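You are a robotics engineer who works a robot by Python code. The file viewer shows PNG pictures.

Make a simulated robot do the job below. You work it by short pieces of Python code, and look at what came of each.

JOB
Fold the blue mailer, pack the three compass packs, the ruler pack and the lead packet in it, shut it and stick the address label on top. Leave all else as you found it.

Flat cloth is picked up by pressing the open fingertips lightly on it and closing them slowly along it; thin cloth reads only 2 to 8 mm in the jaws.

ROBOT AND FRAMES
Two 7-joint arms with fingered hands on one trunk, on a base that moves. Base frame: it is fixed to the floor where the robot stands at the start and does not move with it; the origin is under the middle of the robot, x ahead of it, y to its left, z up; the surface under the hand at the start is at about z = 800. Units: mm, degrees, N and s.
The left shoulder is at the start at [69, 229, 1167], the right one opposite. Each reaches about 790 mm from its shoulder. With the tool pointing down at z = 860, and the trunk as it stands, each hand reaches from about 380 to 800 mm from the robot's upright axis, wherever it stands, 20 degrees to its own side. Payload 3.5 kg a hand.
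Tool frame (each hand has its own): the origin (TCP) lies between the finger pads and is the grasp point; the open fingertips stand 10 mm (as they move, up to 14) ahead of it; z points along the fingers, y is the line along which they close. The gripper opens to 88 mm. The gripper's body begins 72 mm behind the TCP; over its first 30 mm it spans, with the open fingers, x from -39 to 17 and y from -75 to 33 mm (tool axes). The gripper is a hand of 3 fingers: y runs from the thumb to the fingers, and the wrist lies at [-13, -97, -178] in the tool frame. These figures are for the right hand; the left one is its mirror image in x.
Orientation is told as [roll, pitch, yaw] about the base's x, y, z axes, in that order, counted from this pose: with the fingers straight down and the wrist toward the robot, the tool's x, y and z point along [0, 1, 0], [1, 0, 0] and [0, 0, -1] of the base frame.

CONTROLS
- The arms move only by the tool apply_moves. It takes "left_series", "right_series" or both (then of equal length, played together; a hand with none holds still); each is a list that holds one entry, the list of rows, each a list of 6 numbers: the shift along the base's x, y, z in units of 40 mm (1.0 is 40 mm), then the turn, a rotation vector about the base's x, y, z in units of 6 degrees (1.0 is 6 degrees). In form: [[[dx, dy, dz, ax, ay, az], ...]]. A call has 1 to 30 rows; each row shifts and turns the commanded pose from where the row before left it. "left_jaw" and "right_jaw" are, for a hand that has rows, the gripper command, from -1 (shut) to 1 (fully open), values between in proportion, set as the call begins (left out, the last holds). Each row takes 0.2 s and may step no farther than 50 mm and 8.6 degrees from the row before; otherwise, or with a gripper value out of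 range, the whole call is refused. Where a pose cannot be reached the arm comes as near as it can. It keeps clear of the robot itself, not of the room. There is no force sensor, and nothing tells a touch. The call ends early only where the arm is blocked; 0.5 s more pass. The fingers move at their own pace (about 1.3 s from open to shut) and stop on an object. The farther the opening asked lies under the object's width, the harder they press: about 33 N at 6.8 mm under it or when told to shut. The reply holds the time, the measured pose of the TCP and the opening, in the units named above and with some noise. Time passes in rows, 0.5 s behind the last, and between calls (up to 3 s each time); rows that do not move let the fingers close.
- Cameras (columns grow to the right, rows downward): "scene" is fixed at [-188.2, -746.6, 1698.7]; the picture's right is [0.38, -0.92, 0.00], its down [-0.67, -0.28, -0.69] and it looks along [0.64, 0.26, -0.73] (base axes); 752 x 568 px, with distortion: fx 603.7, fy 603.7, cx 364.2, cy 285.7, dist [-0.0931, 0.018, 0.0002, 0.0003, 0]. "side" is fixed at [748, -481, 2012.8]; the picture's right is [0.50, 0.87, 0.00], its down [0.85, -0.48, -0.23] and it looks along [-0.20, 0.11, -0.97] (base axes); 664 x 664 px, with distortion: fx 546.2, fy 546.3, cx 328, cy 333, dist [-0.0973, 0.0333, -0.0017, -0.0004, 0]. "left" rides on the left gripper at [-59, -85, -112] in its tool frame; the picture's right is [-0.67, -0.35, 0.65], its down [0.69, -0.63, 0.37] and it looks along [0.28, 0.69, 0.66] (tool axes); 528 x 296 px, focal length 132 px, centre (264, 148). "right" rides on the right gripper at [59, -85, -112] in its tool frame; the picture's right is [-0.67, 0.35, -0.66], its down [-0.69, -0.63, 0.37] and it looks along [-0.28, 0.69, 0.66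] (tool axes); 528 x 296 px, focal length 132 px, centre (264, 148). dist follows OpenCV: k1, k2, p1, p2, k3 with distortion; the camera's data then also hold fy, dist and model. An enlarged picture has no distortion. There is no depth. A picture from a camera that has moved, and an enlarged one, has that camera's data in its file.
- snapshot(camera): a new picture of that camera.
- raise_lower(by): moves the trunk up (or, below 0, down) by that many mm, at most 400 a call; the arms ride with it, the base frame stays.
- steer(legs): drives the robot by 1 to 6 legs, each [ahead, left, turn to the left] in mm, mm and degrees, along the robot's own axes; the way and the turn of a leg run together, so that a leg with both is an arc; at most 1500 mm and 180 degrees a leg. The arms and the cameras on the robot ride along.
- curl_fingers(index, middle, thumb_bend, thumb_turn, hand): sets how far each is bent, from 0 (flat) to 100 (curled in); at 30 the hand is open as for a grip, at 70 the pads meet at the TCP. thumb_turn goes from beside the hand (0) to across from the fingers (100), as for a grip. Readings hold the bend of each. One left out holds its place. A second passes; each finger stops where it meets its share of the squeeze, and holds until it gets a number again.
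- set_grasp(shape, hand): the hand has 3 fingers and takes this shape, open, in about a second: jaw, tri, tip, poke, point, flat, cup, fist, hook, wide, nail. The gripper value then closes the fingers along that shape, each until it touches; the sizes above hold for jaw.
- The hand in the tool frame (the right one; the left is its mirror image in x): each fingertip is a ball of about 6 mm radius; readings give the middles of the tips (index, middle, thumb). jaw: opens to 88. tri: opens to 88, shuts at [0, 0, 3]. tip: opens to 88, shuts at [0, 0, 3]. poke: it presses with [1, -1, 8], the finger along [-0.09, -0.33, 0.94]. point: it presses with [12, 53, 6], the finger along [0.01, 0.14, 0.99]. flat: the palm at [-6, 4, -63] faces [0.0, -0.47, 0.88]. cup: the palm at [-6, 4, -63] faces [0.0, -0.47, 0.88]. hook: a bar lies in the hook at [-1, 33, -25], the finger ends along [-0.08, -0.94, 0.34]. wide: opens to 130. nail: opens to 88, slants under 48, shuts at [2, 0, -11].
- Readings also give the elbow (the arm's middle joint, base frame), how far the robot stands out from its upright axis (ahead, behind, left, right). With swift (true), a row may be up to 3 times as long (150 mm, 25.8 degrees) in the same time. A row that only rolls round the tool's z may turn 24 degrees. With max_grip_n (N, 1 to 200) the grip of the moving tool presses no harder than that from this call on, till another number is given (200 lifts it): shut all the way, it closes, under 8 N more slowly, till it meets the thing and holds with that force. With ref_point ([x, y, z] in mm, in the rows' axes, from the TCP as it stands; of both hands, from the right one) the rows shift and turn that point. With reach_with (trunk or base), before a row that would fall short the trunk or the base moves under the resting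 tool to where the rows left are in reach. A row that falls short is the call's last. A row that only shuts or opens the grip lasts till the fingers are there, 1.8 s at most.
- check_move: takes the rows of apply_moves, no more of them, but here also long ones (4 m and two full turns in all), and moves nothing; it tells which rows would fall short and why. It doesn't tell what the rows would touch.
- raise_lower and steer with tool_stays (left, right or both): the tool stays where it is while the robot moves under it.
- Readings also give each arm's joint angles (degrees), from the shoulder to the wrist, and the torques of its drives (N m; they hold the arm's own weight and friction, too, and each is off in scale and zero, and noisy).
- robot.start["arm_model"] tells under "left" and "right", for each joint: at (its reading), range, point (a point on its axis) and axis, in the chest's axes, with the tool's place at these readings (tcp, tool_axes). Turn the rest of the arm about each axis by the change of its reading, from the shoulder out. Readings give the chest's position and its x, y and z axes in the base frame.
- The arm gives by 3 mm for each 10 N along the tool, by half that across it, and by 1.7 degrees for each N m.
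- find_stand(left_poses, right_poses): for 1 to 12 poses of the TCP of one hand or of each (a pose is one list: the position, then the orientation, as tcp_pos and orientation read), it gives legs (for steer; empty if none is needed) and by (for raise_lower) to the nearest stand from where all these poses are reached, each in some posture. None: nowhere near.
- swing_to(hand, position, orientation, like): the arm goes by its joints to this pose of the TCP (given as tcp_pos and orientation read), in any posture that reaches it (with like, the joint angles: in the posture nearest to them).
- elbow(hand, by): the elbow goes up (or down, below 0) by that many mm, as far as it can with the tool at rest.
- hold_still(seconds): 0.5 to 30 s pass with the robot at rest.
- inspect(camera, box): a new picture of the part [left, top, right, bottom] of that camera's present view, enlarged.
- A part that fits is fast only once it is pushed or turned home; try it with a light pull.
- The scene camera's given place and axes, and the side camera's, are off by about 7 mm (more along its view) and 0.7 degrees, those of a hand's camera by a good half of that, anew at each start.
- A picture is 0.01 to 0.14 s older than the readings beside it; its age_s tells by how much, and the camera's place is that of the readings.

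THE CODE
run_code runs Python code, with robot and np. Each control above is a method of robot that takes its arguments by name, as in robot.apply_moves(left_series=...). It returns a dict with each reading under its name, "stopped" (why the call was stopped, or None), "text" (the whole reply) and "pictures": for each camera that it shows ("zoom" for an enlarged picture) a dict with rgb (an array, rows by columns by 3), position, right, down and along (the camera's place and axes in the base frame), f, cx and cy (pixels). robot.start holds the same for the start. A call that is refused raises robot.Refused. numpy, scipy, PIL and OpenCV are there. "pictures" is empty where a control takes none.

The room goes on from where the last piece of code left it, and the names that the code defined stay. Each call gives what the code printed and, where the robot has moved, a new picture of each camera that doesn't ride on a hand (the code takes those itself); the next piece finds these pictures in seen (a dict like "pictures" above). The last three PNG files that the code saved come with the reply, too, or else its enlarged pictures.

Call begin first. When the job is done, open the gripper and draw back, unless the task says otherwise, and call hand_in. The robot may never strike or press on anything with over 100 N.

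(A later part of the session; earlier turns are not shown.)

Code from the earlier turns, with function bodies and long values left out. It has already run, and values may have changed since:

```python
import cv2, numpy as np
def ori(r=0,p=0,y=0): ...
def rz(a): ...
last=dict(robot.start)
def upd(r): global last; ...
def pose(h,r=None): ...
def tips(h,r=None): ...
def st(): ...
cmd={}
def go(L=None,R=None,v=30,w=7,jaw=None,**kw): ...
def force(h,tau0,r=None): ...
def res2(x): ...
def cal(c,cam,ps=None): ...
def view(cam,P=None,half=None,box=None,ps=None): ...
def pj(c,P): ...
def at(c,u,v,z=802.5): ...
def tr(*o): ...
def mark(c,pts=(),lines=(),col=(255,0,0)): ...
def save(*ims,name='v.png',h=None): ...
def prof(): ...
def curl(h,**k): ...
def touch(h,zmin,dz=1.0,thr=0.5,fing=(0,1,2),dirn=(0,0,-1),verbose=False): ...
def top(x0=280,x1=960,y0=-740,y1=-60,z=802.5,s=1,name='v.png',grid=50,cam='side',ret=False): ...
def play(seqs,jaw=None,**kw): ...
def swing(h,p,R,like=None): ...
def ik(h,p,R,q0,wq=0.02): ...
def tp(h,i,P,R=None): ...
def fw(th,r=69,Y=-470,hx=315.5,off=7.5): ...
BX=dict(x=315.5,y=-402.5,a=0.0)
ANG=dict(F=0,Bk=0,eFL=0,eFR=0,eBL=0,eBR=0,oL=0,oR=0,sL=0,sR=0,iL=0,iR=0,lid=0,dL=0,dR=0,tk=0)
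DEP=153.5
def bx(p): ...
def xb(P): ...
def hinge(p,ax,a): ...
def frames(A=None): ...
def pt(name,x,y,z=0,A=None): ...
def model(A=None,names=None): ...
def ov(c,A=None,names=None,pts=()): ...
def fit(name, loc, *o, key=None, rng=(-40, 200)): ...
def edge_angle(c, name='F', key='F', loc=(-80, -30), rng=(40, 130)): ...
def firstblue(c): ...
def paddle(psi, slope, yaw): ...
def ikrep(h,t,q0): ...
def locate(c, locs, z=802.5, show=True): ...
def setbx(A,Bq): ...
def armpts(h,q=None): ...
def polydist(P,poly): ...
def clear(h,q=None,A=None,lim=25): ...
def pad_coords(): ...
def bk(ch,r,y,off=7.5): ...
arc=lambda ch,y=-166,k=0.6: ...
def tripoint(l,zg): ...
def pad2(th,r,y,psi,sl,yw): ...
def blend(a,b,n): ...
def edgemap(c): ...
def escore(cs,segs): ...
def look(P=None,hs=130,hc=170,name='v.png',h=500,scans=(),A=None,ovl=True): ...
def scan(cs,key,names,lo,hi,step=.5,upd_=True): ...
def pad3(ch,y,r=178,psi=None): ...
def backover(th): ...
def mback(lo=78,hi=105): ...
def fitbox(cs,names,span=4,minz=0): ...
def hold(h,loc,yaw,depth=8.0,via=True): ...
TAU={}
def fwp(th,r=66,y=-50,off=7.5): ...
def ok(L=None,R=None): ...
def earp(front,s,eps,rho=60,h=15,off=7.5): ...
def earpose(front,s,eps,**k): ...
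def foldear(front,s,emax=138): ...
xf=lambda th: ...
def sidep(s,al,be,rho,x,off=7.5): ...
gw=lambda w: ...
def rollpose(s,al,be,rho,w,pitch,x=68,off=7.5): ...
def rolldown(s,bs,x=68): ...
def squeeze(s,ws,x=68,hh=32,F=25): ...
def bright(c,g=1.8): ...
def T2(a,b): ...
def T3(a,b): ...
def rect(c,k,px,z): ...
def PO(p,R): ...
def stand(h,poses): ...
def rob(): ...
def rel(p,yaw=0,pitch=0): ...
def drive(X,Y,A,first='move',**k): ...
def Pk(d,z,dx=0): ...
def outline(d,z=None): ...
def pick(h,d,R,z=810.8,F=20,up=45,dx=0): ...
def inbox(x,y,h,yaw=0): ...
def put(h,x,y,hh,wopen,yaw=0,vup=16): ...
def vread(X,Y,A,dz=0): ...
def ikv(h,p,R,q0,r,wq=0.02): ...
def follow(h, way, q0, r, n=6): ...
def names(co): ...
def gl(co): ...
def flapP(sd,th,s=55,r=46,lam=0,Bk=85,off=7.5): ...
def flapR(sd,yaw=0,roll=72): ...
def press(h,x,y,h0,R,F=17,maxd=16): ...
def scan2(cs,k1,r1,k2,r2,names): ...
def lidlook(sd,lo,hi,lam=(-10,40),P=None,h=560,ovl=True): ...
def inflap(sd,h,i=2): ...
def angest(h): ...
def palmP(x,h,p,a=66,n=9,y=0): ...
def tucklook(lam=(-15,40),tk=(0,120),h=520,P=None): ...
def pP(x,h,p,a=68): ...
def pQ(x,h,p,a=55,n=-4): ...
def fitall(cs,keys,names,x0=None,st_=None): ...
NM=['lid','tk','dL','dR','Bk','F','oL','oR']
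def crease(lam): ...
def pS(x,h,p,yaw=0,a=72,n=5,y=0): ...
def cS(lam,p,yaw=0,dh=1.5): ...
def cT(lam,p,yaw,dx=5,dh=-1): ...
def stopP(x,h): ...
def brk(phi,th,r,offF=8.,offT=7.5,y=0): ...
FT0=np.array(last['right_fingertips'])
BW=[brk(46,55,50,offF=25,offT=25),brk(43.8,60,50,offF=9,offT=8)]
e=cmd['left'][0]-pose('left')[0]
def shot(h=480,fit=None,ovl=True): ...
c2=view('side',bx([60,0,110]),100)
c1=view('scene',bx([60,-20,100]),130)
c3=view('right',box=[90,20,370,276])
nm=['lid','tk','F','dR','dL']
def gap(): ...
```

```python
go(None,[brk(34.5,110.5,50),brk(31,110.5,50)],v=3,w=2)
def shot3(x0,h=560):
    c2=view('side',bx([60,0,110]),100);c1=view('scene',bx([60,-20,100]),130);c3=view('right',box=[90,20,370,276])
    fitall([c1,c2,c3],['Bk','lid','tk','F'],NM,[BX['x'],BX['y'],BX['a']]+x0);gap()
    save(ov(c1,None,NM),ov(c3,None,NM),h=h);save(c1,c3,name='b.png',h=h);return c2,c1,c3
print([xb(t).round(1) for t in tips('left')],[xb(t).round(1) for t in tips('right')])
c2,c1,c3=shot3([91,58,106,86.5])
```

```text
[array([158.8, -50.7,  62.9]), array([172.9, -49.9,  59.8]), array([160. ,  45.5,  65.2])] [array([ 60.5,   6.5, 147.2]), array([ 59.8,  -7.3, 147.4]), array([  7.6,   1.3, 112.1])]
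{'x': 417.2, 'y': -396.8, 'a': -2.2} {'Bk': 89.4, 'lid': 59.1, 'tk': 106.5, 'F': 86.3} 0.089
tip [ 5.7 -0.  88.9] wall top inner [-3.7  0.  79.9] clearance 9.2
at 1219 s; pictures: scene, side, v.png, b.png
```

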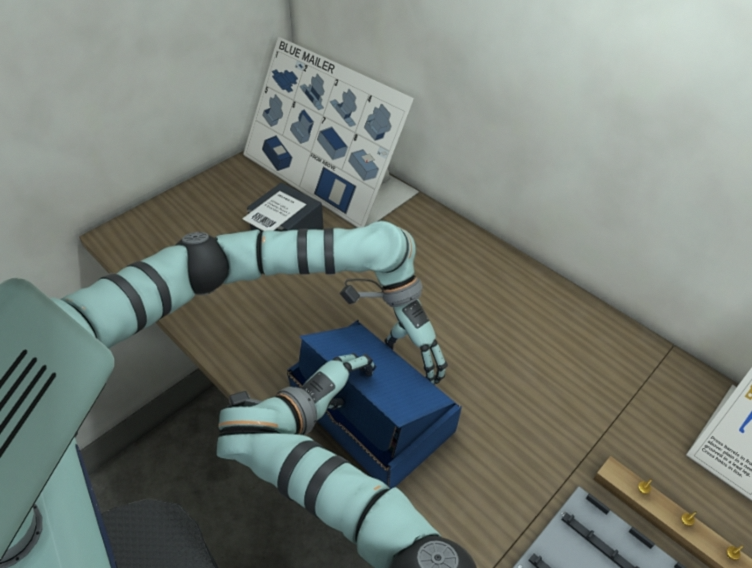

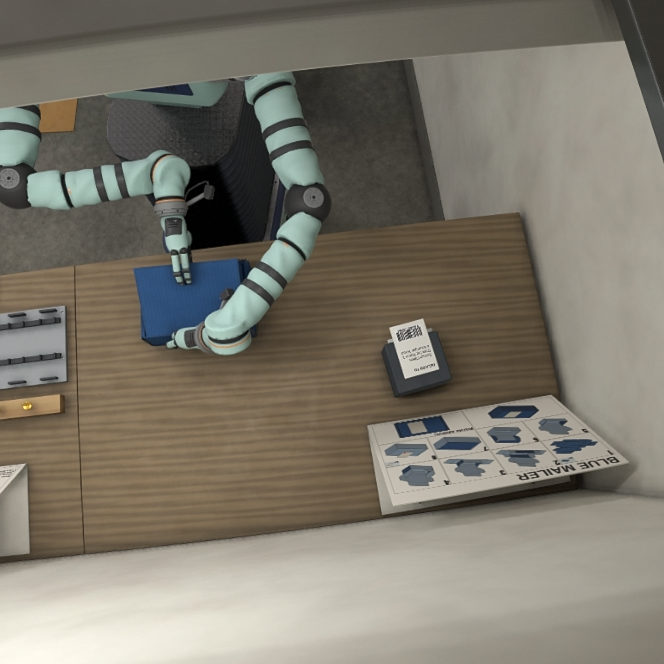

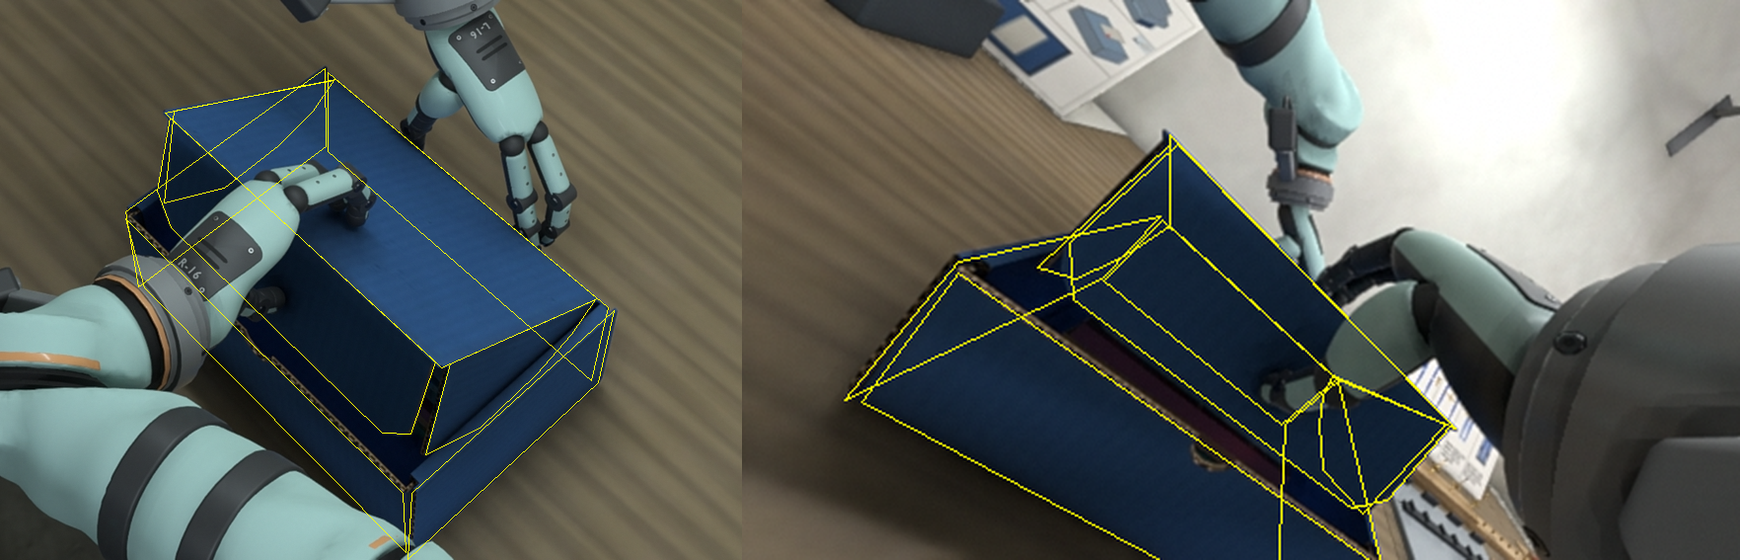

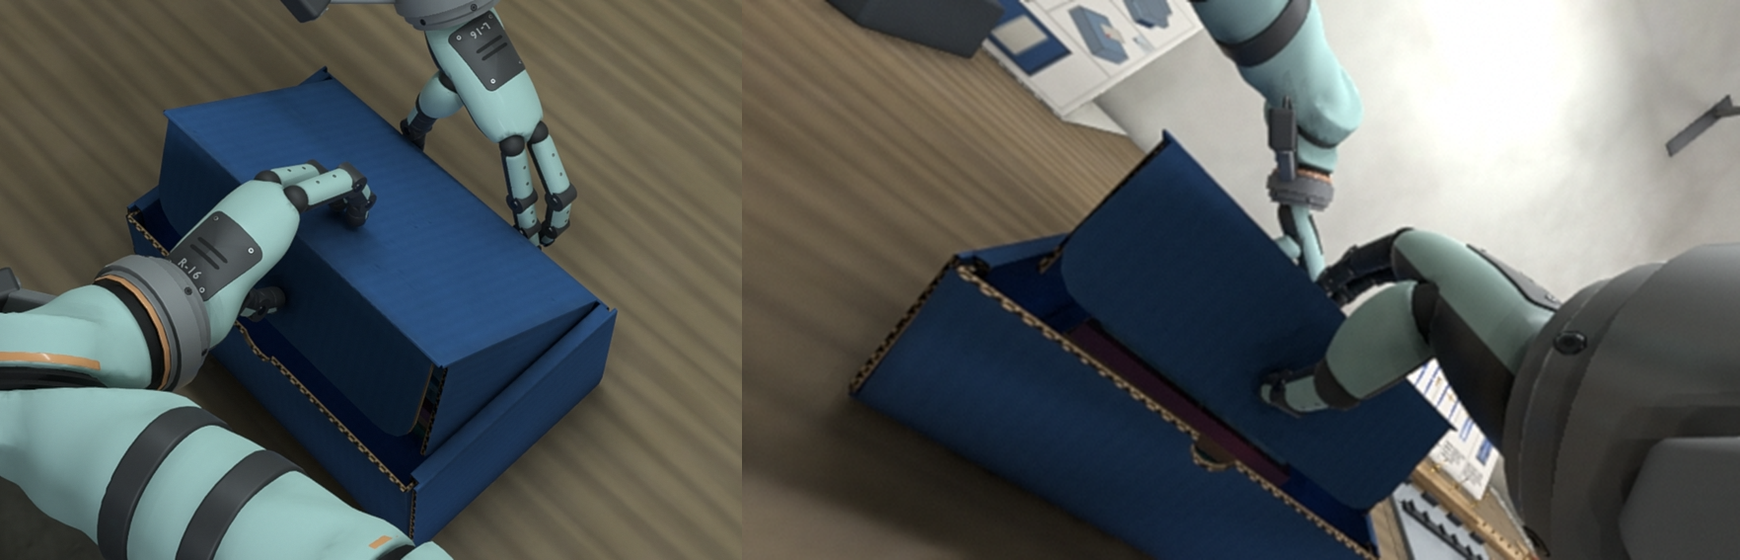

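```python
go(None,[brk(27,111,50),brk(24,111,48),brk(19.5,108,38,offF=7.5)],v=3,w=2)
print([xb(t).round(1) for t in tips('right')])
c2,c1,c3=shot3([90,70,103,86.5])
```

```text
[array([ 57.4,   7.5, 121.2]), array([ 57.3,  -6.2, 121. ]), array([ 4.4,  1.7, 93.7])]
{'x': 417.0, 'y': -396.5, 'a': -2.1} {'Bk': 89.4, 'lid': 69.9, 'tk': 104.1, 'F': 86.4} 0.100
tip [ 3.7  0.  61.5] wall top inner [-3.5 -0.  79.9] clearance 6.1
at 1225 s; pictures: scene, side, v.png, b.png
```

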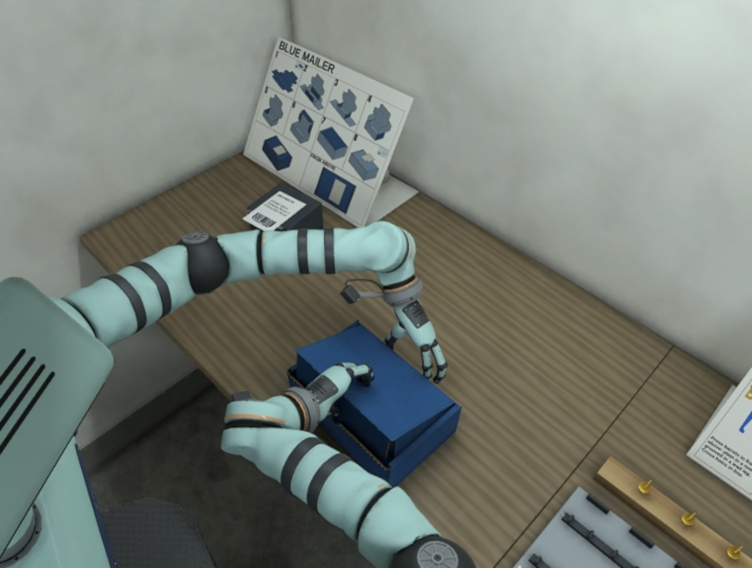

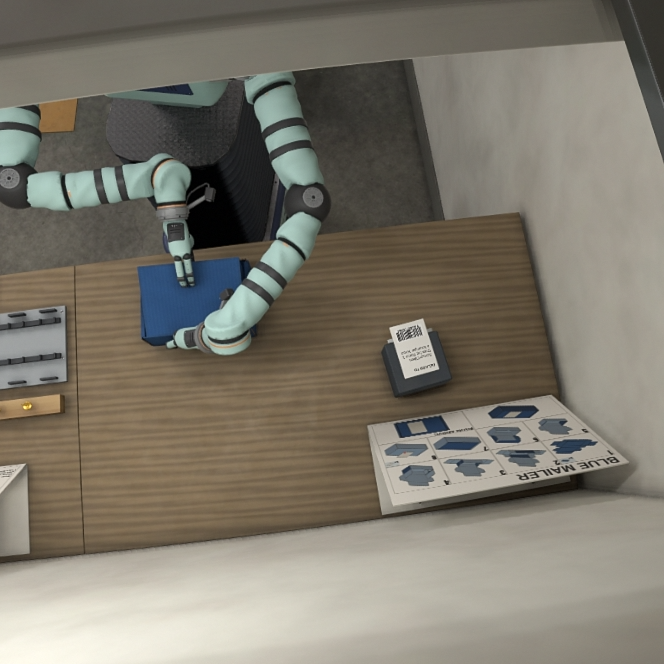

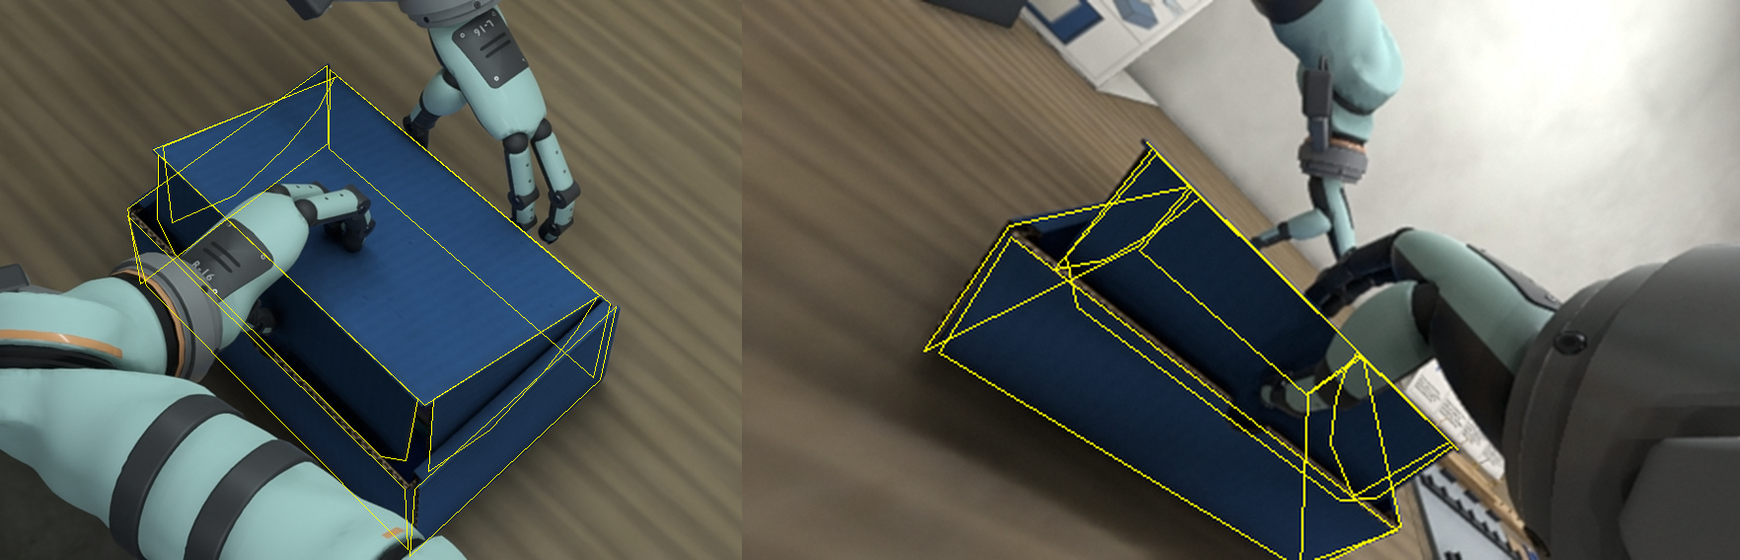

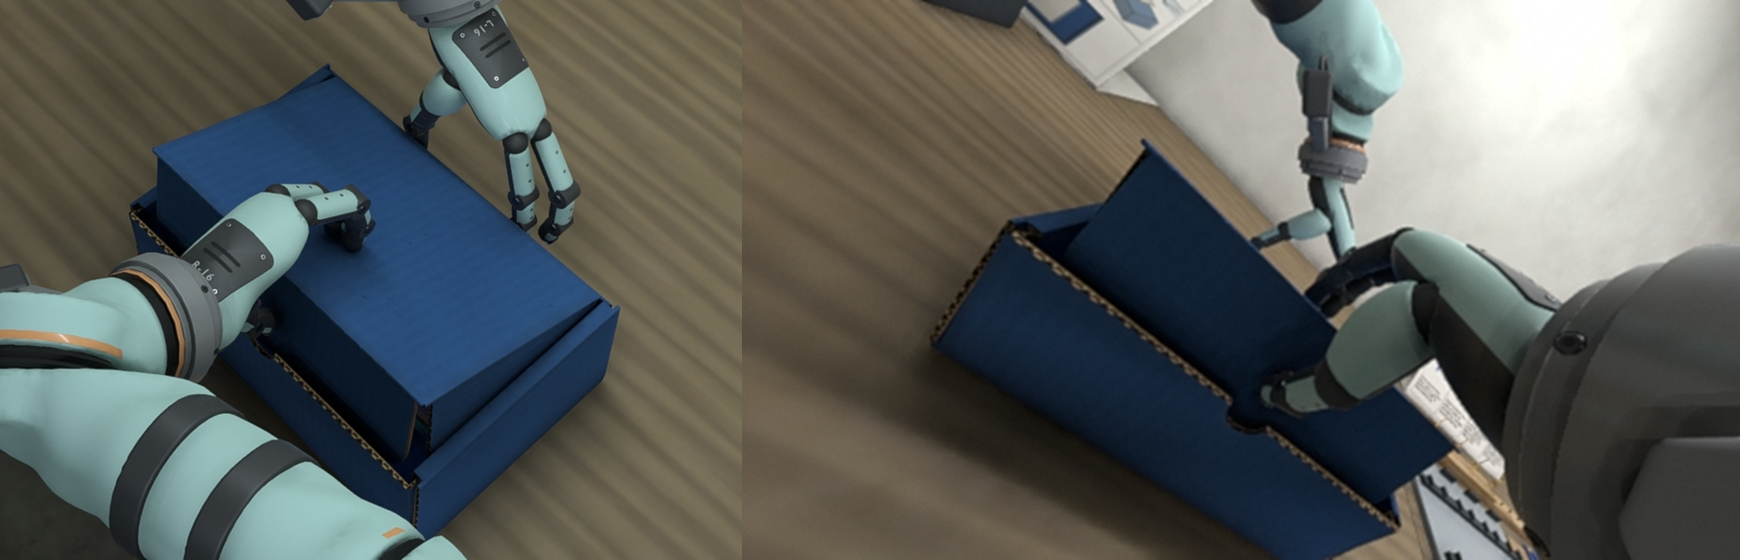

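```python
def fing(x,h,p,y=0):
    R=rz(BX['a'])@ori(0,-p,0);return (bx([x,y,h])-R@((FT0[0]+FT0[1])/2),R)
f0=xb(cmd['right'][0]+cmd['right'][1]@((FT0[0]+FT0[1])/2));print(f0)
go(None,[fing(f0[0]-3,f0[2]+1,14),fing(48,122,5)],v=4,w=3)
TAU['right']=np.array(last['right_joint torques'])
go(None,[fing(38,106,4),fing(32,94,3)],v=4);print(force('right',TAU['right']),[xb(t).round(1) for t in tips('right')])
go(None,[fing(31,87,3)],v=2);print(force('right',TAU['right']),[xb(t).round(1) for t in tips('right')])
c2,c1,c3=shot3([90,89,91,86.5])
```

```text
[ 59.6  -2.2 121.6]
[ 0.1 -0.5  0.7] [array([33.3,  9.3, 94.9]), array([33.5, -5.4, 94.5]), array([-29.5,   4.2,  92.2])]
[-1.2 -1.7  1.6] [array([32. ,  8. , 87.6]), array([32.3, -6.7, 87.2]), array([-30.7,   2.7,  84.8])]
{'x': 414.4, 'y': -396.0, 'a': -2.0} {'Bk': 89.5, 'lid': 90.3, 'tk': 94.7, 'F': 92.4} 0.116
tip [7.9 0.  8.2] wall top inner [ 4.8 -0.  79.9] clearance -13.7
at 1232 s; pictures: scene, side, v.png, b.png
```

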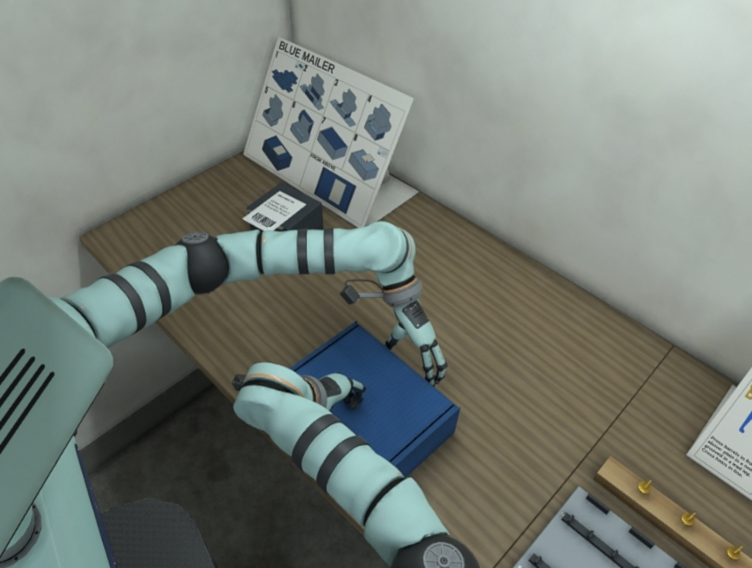

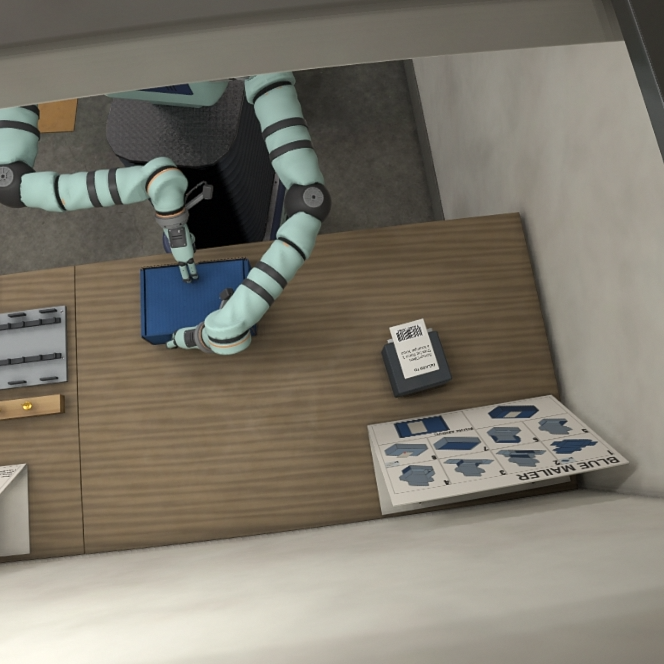

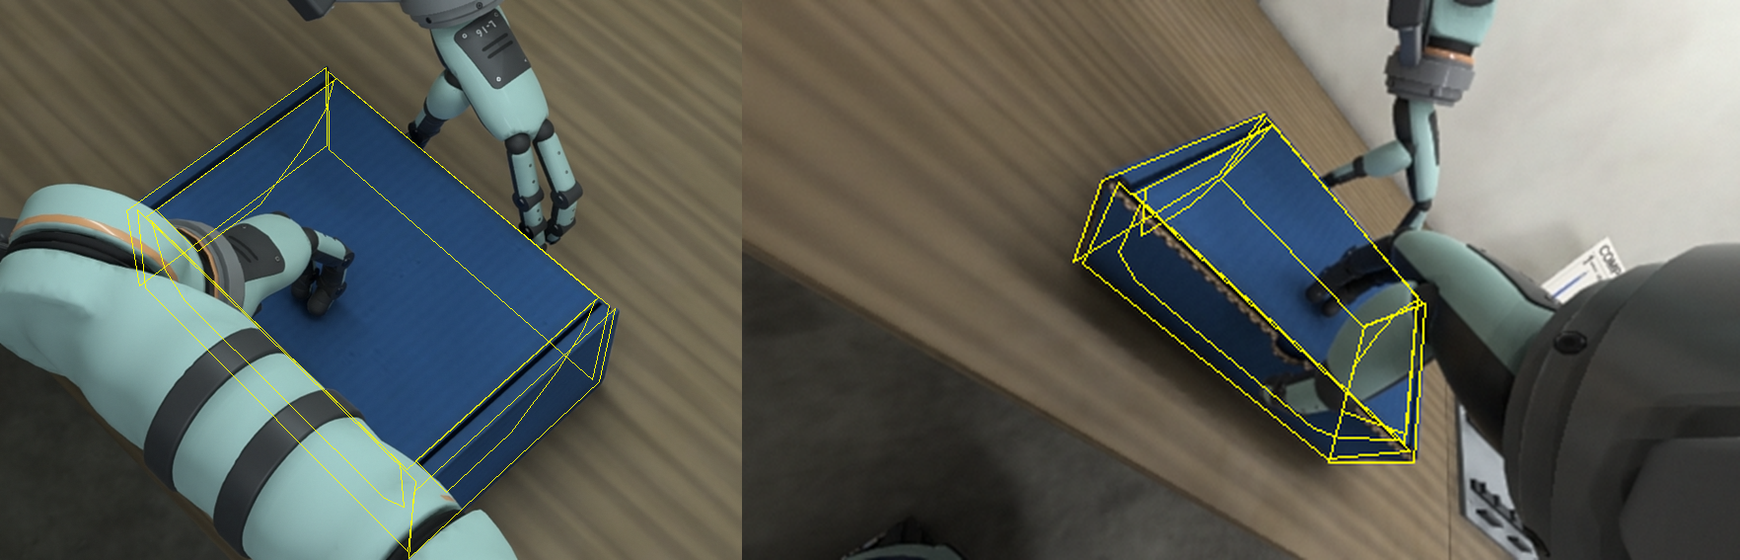

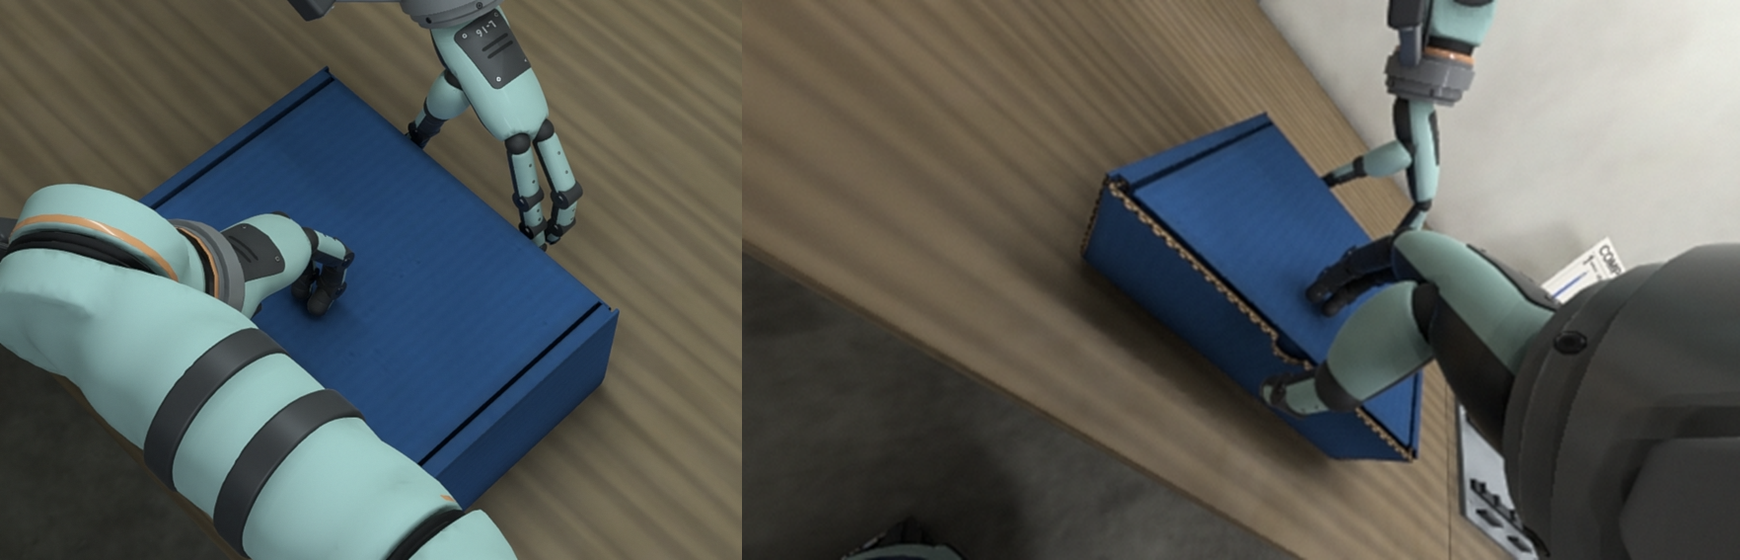

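```python
go(None,[fing(31,84.5,3)],v=1.5);print(force('right',TAU['right']),[xb(t).round(1) for t in tips('right')])
upd(robot.hold_still(seconds=1.5))
go(None,[fing(31,110,3)],v=4)
Lw=[stopP(180,70),stopP(185,165),(np.array([480,-130,1010.]),ori(0,0,-45))]
Rw=[fing(25,150,3),fing(10,170,3,-60),(np.array([385,-650,1000.]),ori(0,0,20))]
if ok(Lw,Rw): go(Lw,Rw,v=22)
upd(robot.hold_still(seconds=4))
c2=view('side',bx([75,0,60]),75);c1=view('scene',bx([75,0,60]),105)
ANG.update(tk=90,F=87)
fitall([c1,c2],['Bk','lid','F'],['lid','Bk','F','oL','oR','sL','sR'])
save(c2,c1,h=620);save(ov(c2,None,['lid','Bk','F','oL','oR']),ov(c1,None,['lid','Bk','F','oL','oR']),h=500,name='b.png')
```

```text
[-1.  -1.3  1.2] [array([31.9,  8.6, 85.3]), array([31.8, -7. , 84.3]), array([-30.9,   3.4,  82.5])]
{'x': 415.1, 'y': -395.0, 'a': -2.1} {'Bk': 89.5, 'lid': 93.2, 'F': 88.1} 0.125
at 1245 s; pictures: scene, side, v.png, b.png
```

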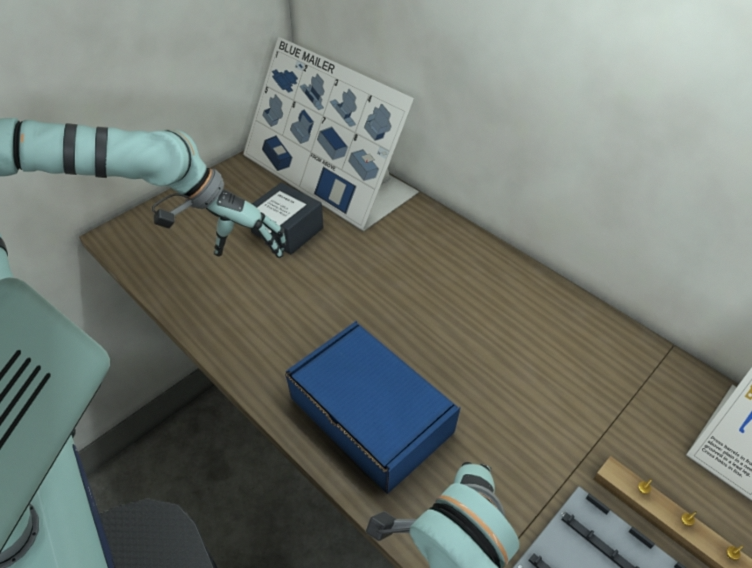

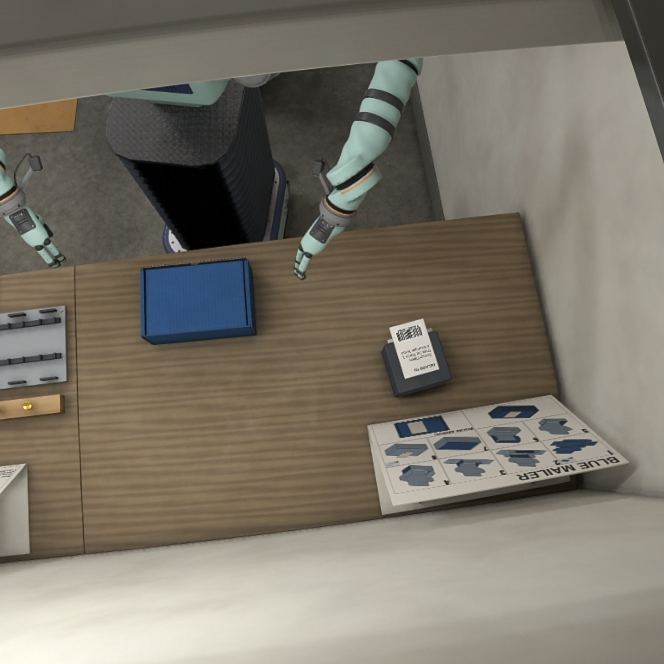

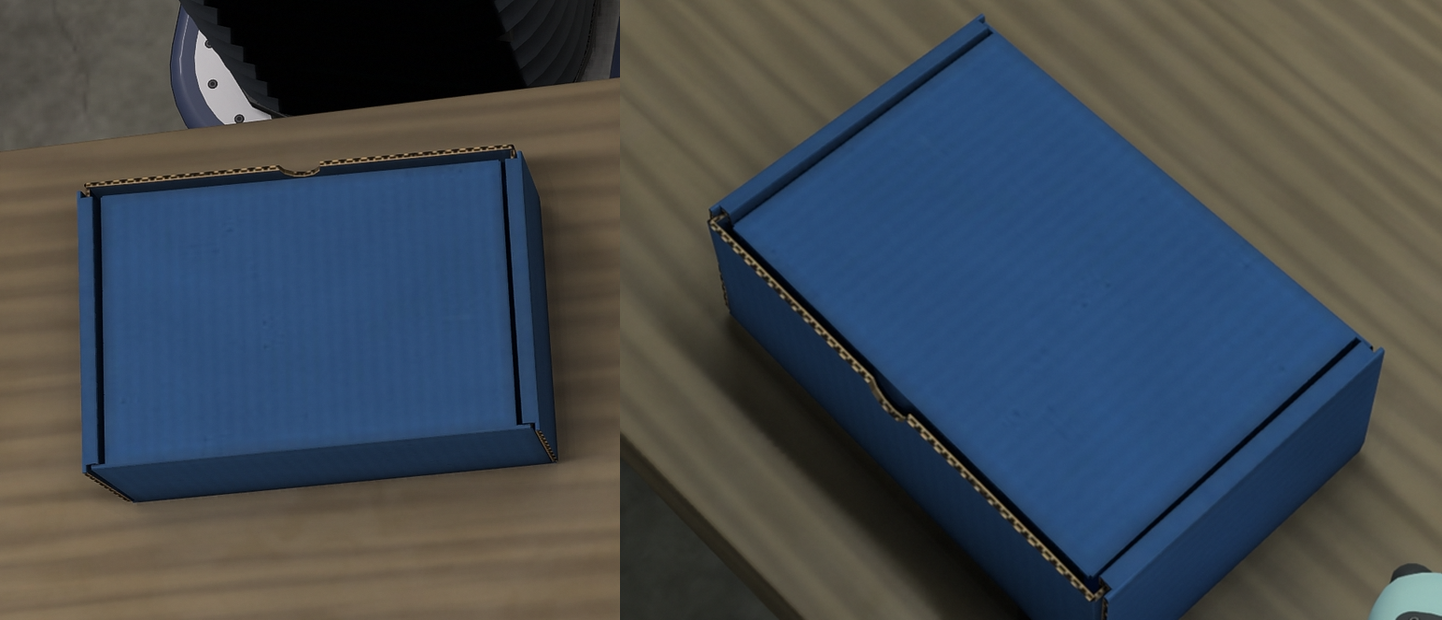

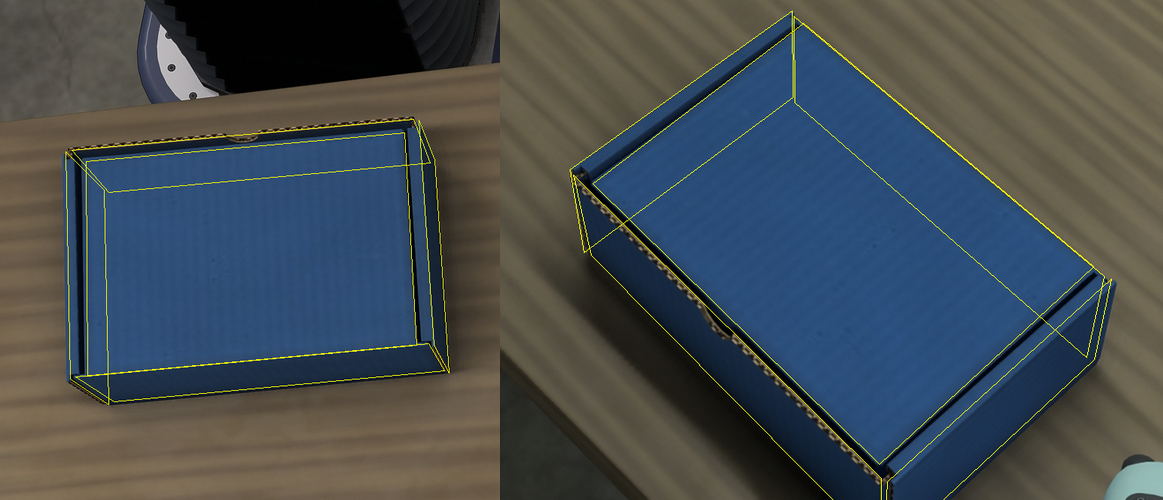

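```python
go([(np.array([440,-40,1010.]),ori(0,-20,-10))],v=25);st()
PL=np.array([665,55,870.])
c2=view('side',PL,48);c1=view('scene',PL,50);c3=view('left',PL,55)
save(c2,c1,h=664,name='a.png');save(c3,h=500,name='b.png')
c4=view('scene',box=[305,150,375,225]);c5=view('side',box=[385,410,460,450]);save(c4,c5,h=560,name='c.png')
print(c2['rgb'].shape,c1['rgb'].shape)
```

```text
left [ 439.5  -40.9 1012. ] [  0.2 -20.2 -10.2] w 86.7 jaw J [44.3, 146.3, -72.3, 136.5, 128.6, 13.6, -16.8] elb [  74.9   22.6 1335. ]
right [ 385.6 -648.5 1000.6] [-0.1  0.1 20.2] w 49.5 jaw J [74.2, 67.0, -47.9, 124.9, 96.1, -85.4, 64.5] elb [ 126.8 -918.3 1124.9]
robot [ -36.7 -402.8] -15.1 trunk [-204.0, 250.0] t 1246.9
(664, 664, 3) (567, 752, 3)
at 1247 s; pictures: scene, side, a.png, b.png, c.png
```

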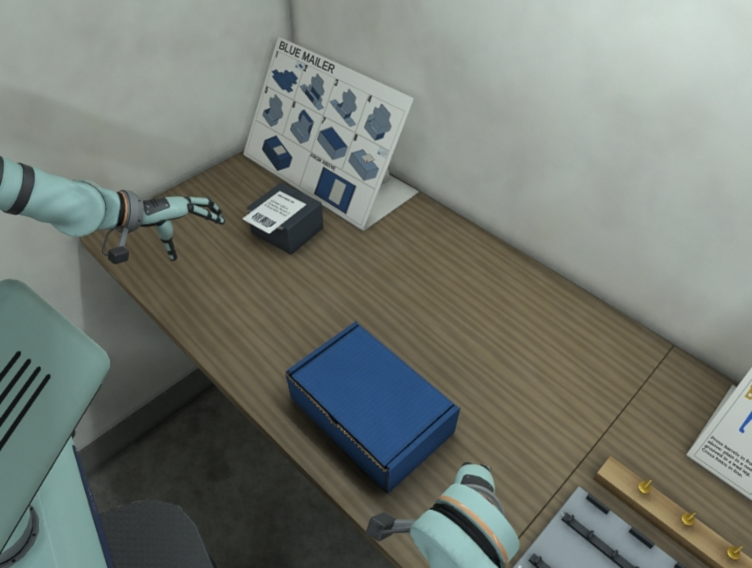

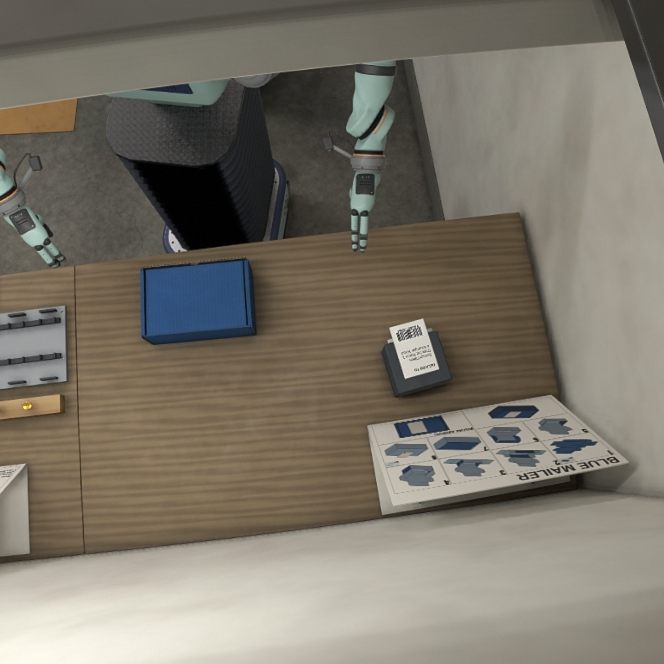

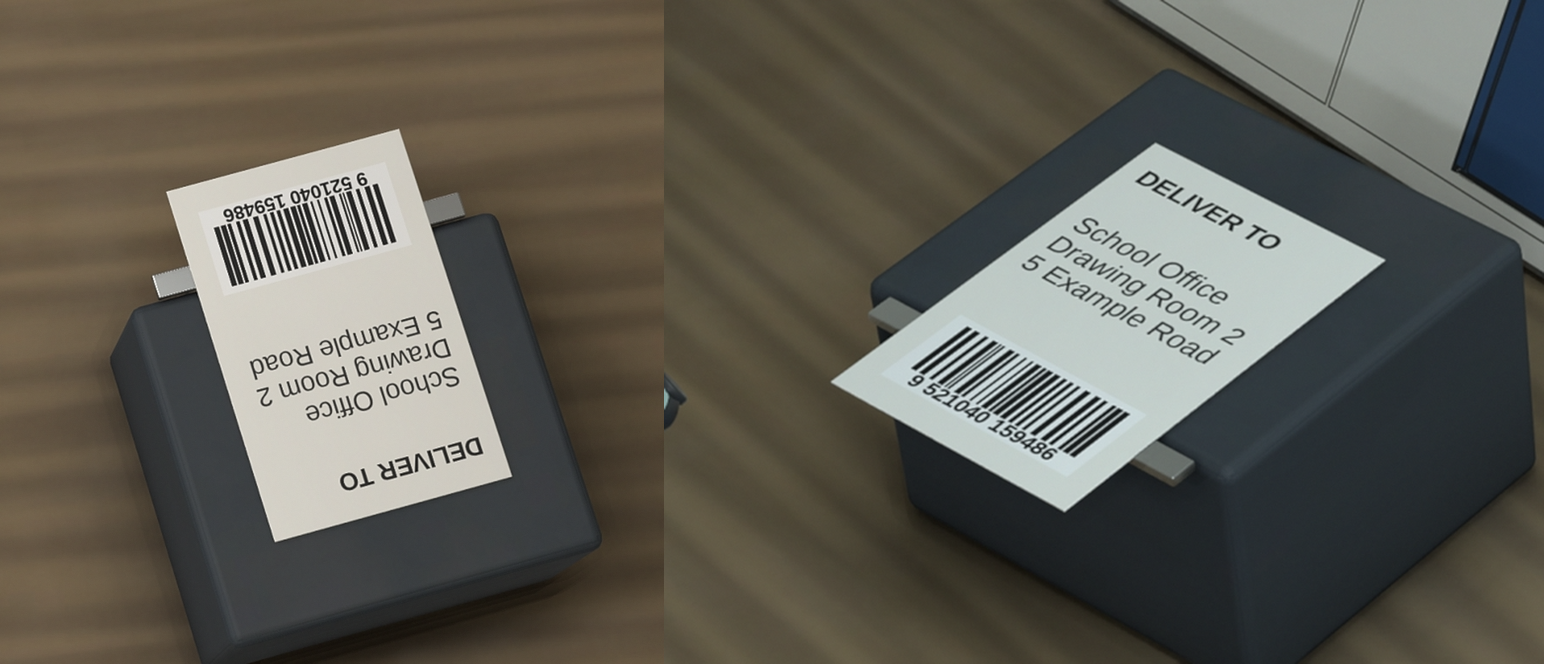

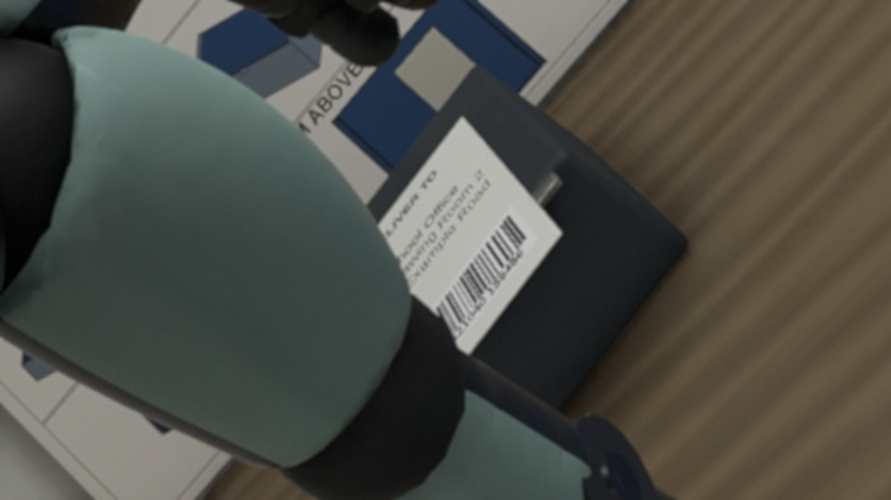

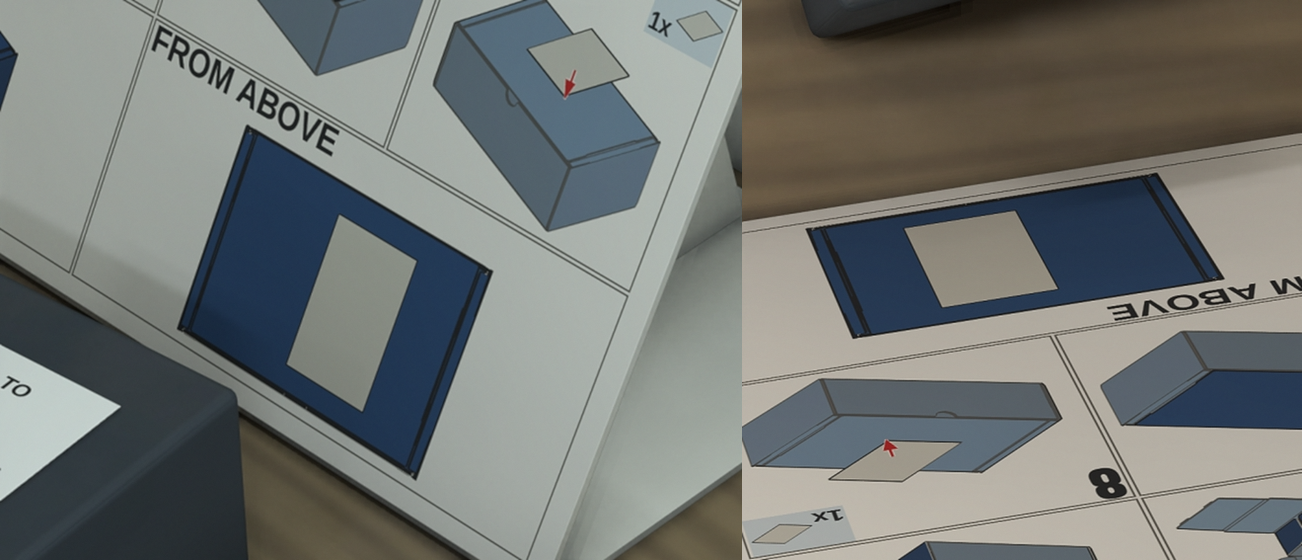

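```python
s1=567/664
LC=[]
for (u2,v2),(u1,v1) in zip(((166,191),(399,129),(512,477),(275,542)),((1063,512),(831,382),(1156,143),(1386,260))):
    p,e=tr((c2,u2,v2),(c1,(u1-664)*s1,v1*s1));LC.append(p);print(p,e)
LC=np.array(LC);print('W',np.linalg.norm(LC[0]-LC[1]),np.linalg.norm(LC[2]-LC[3]),'L',np.linalg.norm(LC[0]-LC[3]),np.linalg.norm(LC[1]-LC[2]))
ax=(LC[2]+LC[3]-LC[0]-LC[1]);ax/=np.linalg.norm(ax);print(ax,np.degrees(np.arctan2(ax[1],ax[0])))
for (u2,v2),(u1,v1) in zip(((152,276),(458,192)),((1173,478),(868,315))):
    p,e=tr((c2,u2,v2),(c1,(u1-664)*s1,v1*s1));print('bar',p,e,(p-(LC[0]+LC[1])/2)@ax)
Hm=cv2.getPerspectiveTransform(np.float32([(247,125),(493,271),(416,479),(178,328)]),np.float32([(155,120),(155,-120),(-1.5,-120),(-1.5,120)]))
q=cv2.perspectiveTransform(np.float32([[(339,214),(417,261),(363,412),(286,364)]]),Hm)[0];print(q,q.mean(0))
Hm=cv2.getPerspectiveTransform(np.float32([(1224,278),(854,338),(806,229),(1157,173)]),np.float32([(155,120),(155,-120),(-1.5,-120),(-1.5,120)]))
q=cv2.perspectiveTransform(np.float32([[(1058,289),(942,308),(904,228),(1016,210)]]),Hm)[0];print(q,q.mean(0))
save(c1,h=200)
```

```text
[614.1   9.5 875. ] [0.2, 0.2]
[604.1  85.4 874.8] [0.4, 0.4]
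[718.  100.9 874.7] [0.3, 0.3]
[728.2  25.  875. ] [0.3, 0.3]
W 76.50077856950406 76.50787727541845 L 115.10535988302662 114.87913424977707
[ 1.   0.1 -0. ] 7.74945312761588
bar [640.3   1.  874.3] [0.2, 0.2] 24.666384420507164
bar [626.5 100.5 873.4] [0.5, 0.5] 24.342205823860436
[[133.7  18.1]
 [133.5 -57.9]
 [ 19.4 -58.5]
 [ 19.2  18.2]] [ 76.4 -20. ]
[[134.5  17.1]
 [134.8 -58.7]
 [ 19.1 -57.9]
 [ 19.   18.1]] [ 76.9 -20.4]
at 1247 s; pictures: v.png
```

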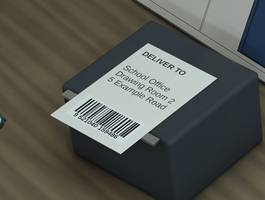

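```python
drive(-40,-300,0,first='turn');st()
LE=(LC[0]+LC[1])/2;LA=np.degrees(np.arctan2(ax[1],ax[0]));ax[2]=0
def labP(d,dz,p=62,side=0):
    R=rz(LA)@ori(0,-p,0);return (LE+ax*d+[0,0,dz]+rz(LA)@[0,side,0]-R@[0,0,3],R)
tgt=(np.array([450,20,980.]),ori(0,-30,0))
q=ikrep('left',tgt,[55,50,-35,120,65,-120,105])
follow('left',[tgt,labP(-50,30),labP(12,0),labP(20,45),labP(-40,90),(bx([41,-20,170]),ori(0,-62,-2)),(bx([41,-20,126]),ori(0,-62,-2))],q,last)
save(view('scene',PL,90),h=300)
```

```text
robot [ -39.7 -297.9] -0.5
left [ 331.8  172.2 1009.4] [  0.2 -20.3   4.5] w 86.7 jaw J [44.2, 146.3, -72.2, 136.6, 128.7, 13.5, -16.9] elb [ -36.6  143.3 1332.4]
right [ 431.3 -429.4 1001.5] [-0.1  0.  35. ] w 49.5 jaw J [74.2, 67.0, -47.9, 124.9, 96.1, -85.4, 64.5] elb [ 247.4 -755.8 1126.8]
robot [ -39.7 -297.9] -0.5 trunk [-205.0, 250.0] t 1250.0
left e0.0 [ 11.  63.   4. 137.  47. -76.  69.] elb [ 74. 208. 981.] wr [ 328.   33. 1064.] eul [  0. -30.   0.]
  e0.1 [ 13.  23.   2. 106. -35. -21.  65.] elb [ 75.  56. 844.] wr [408.  33. 913.]
  e0.0 [ 23.  15.   9.  87. -48.  -6.  63.] elb [131.  14. 844.] wr [470.  41. 883.]
  e0.0 [ 25.  25.   2.  91. -34. -18.  65.] elb [143.  55. 863.] wr [478.  42. 928.]
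  e0.0 [ 17.  32.  -1. 111. -19. -33.  64.] elb [102.  95. 869.] wr [418.  34. 973.]
  e0.0 [ 24. -18. -45.  97. -64. -62.  76.] elb [ 101. -182.  854.] wr [ 308. -399.  978.]
  e0.0 [ 23. -16. -47.  92. -70. -62.  86.] elb [  97. -168.  847.] wr [ 308. -399.  934.]
at 1250 s; pictures: scene, side, v.png
```

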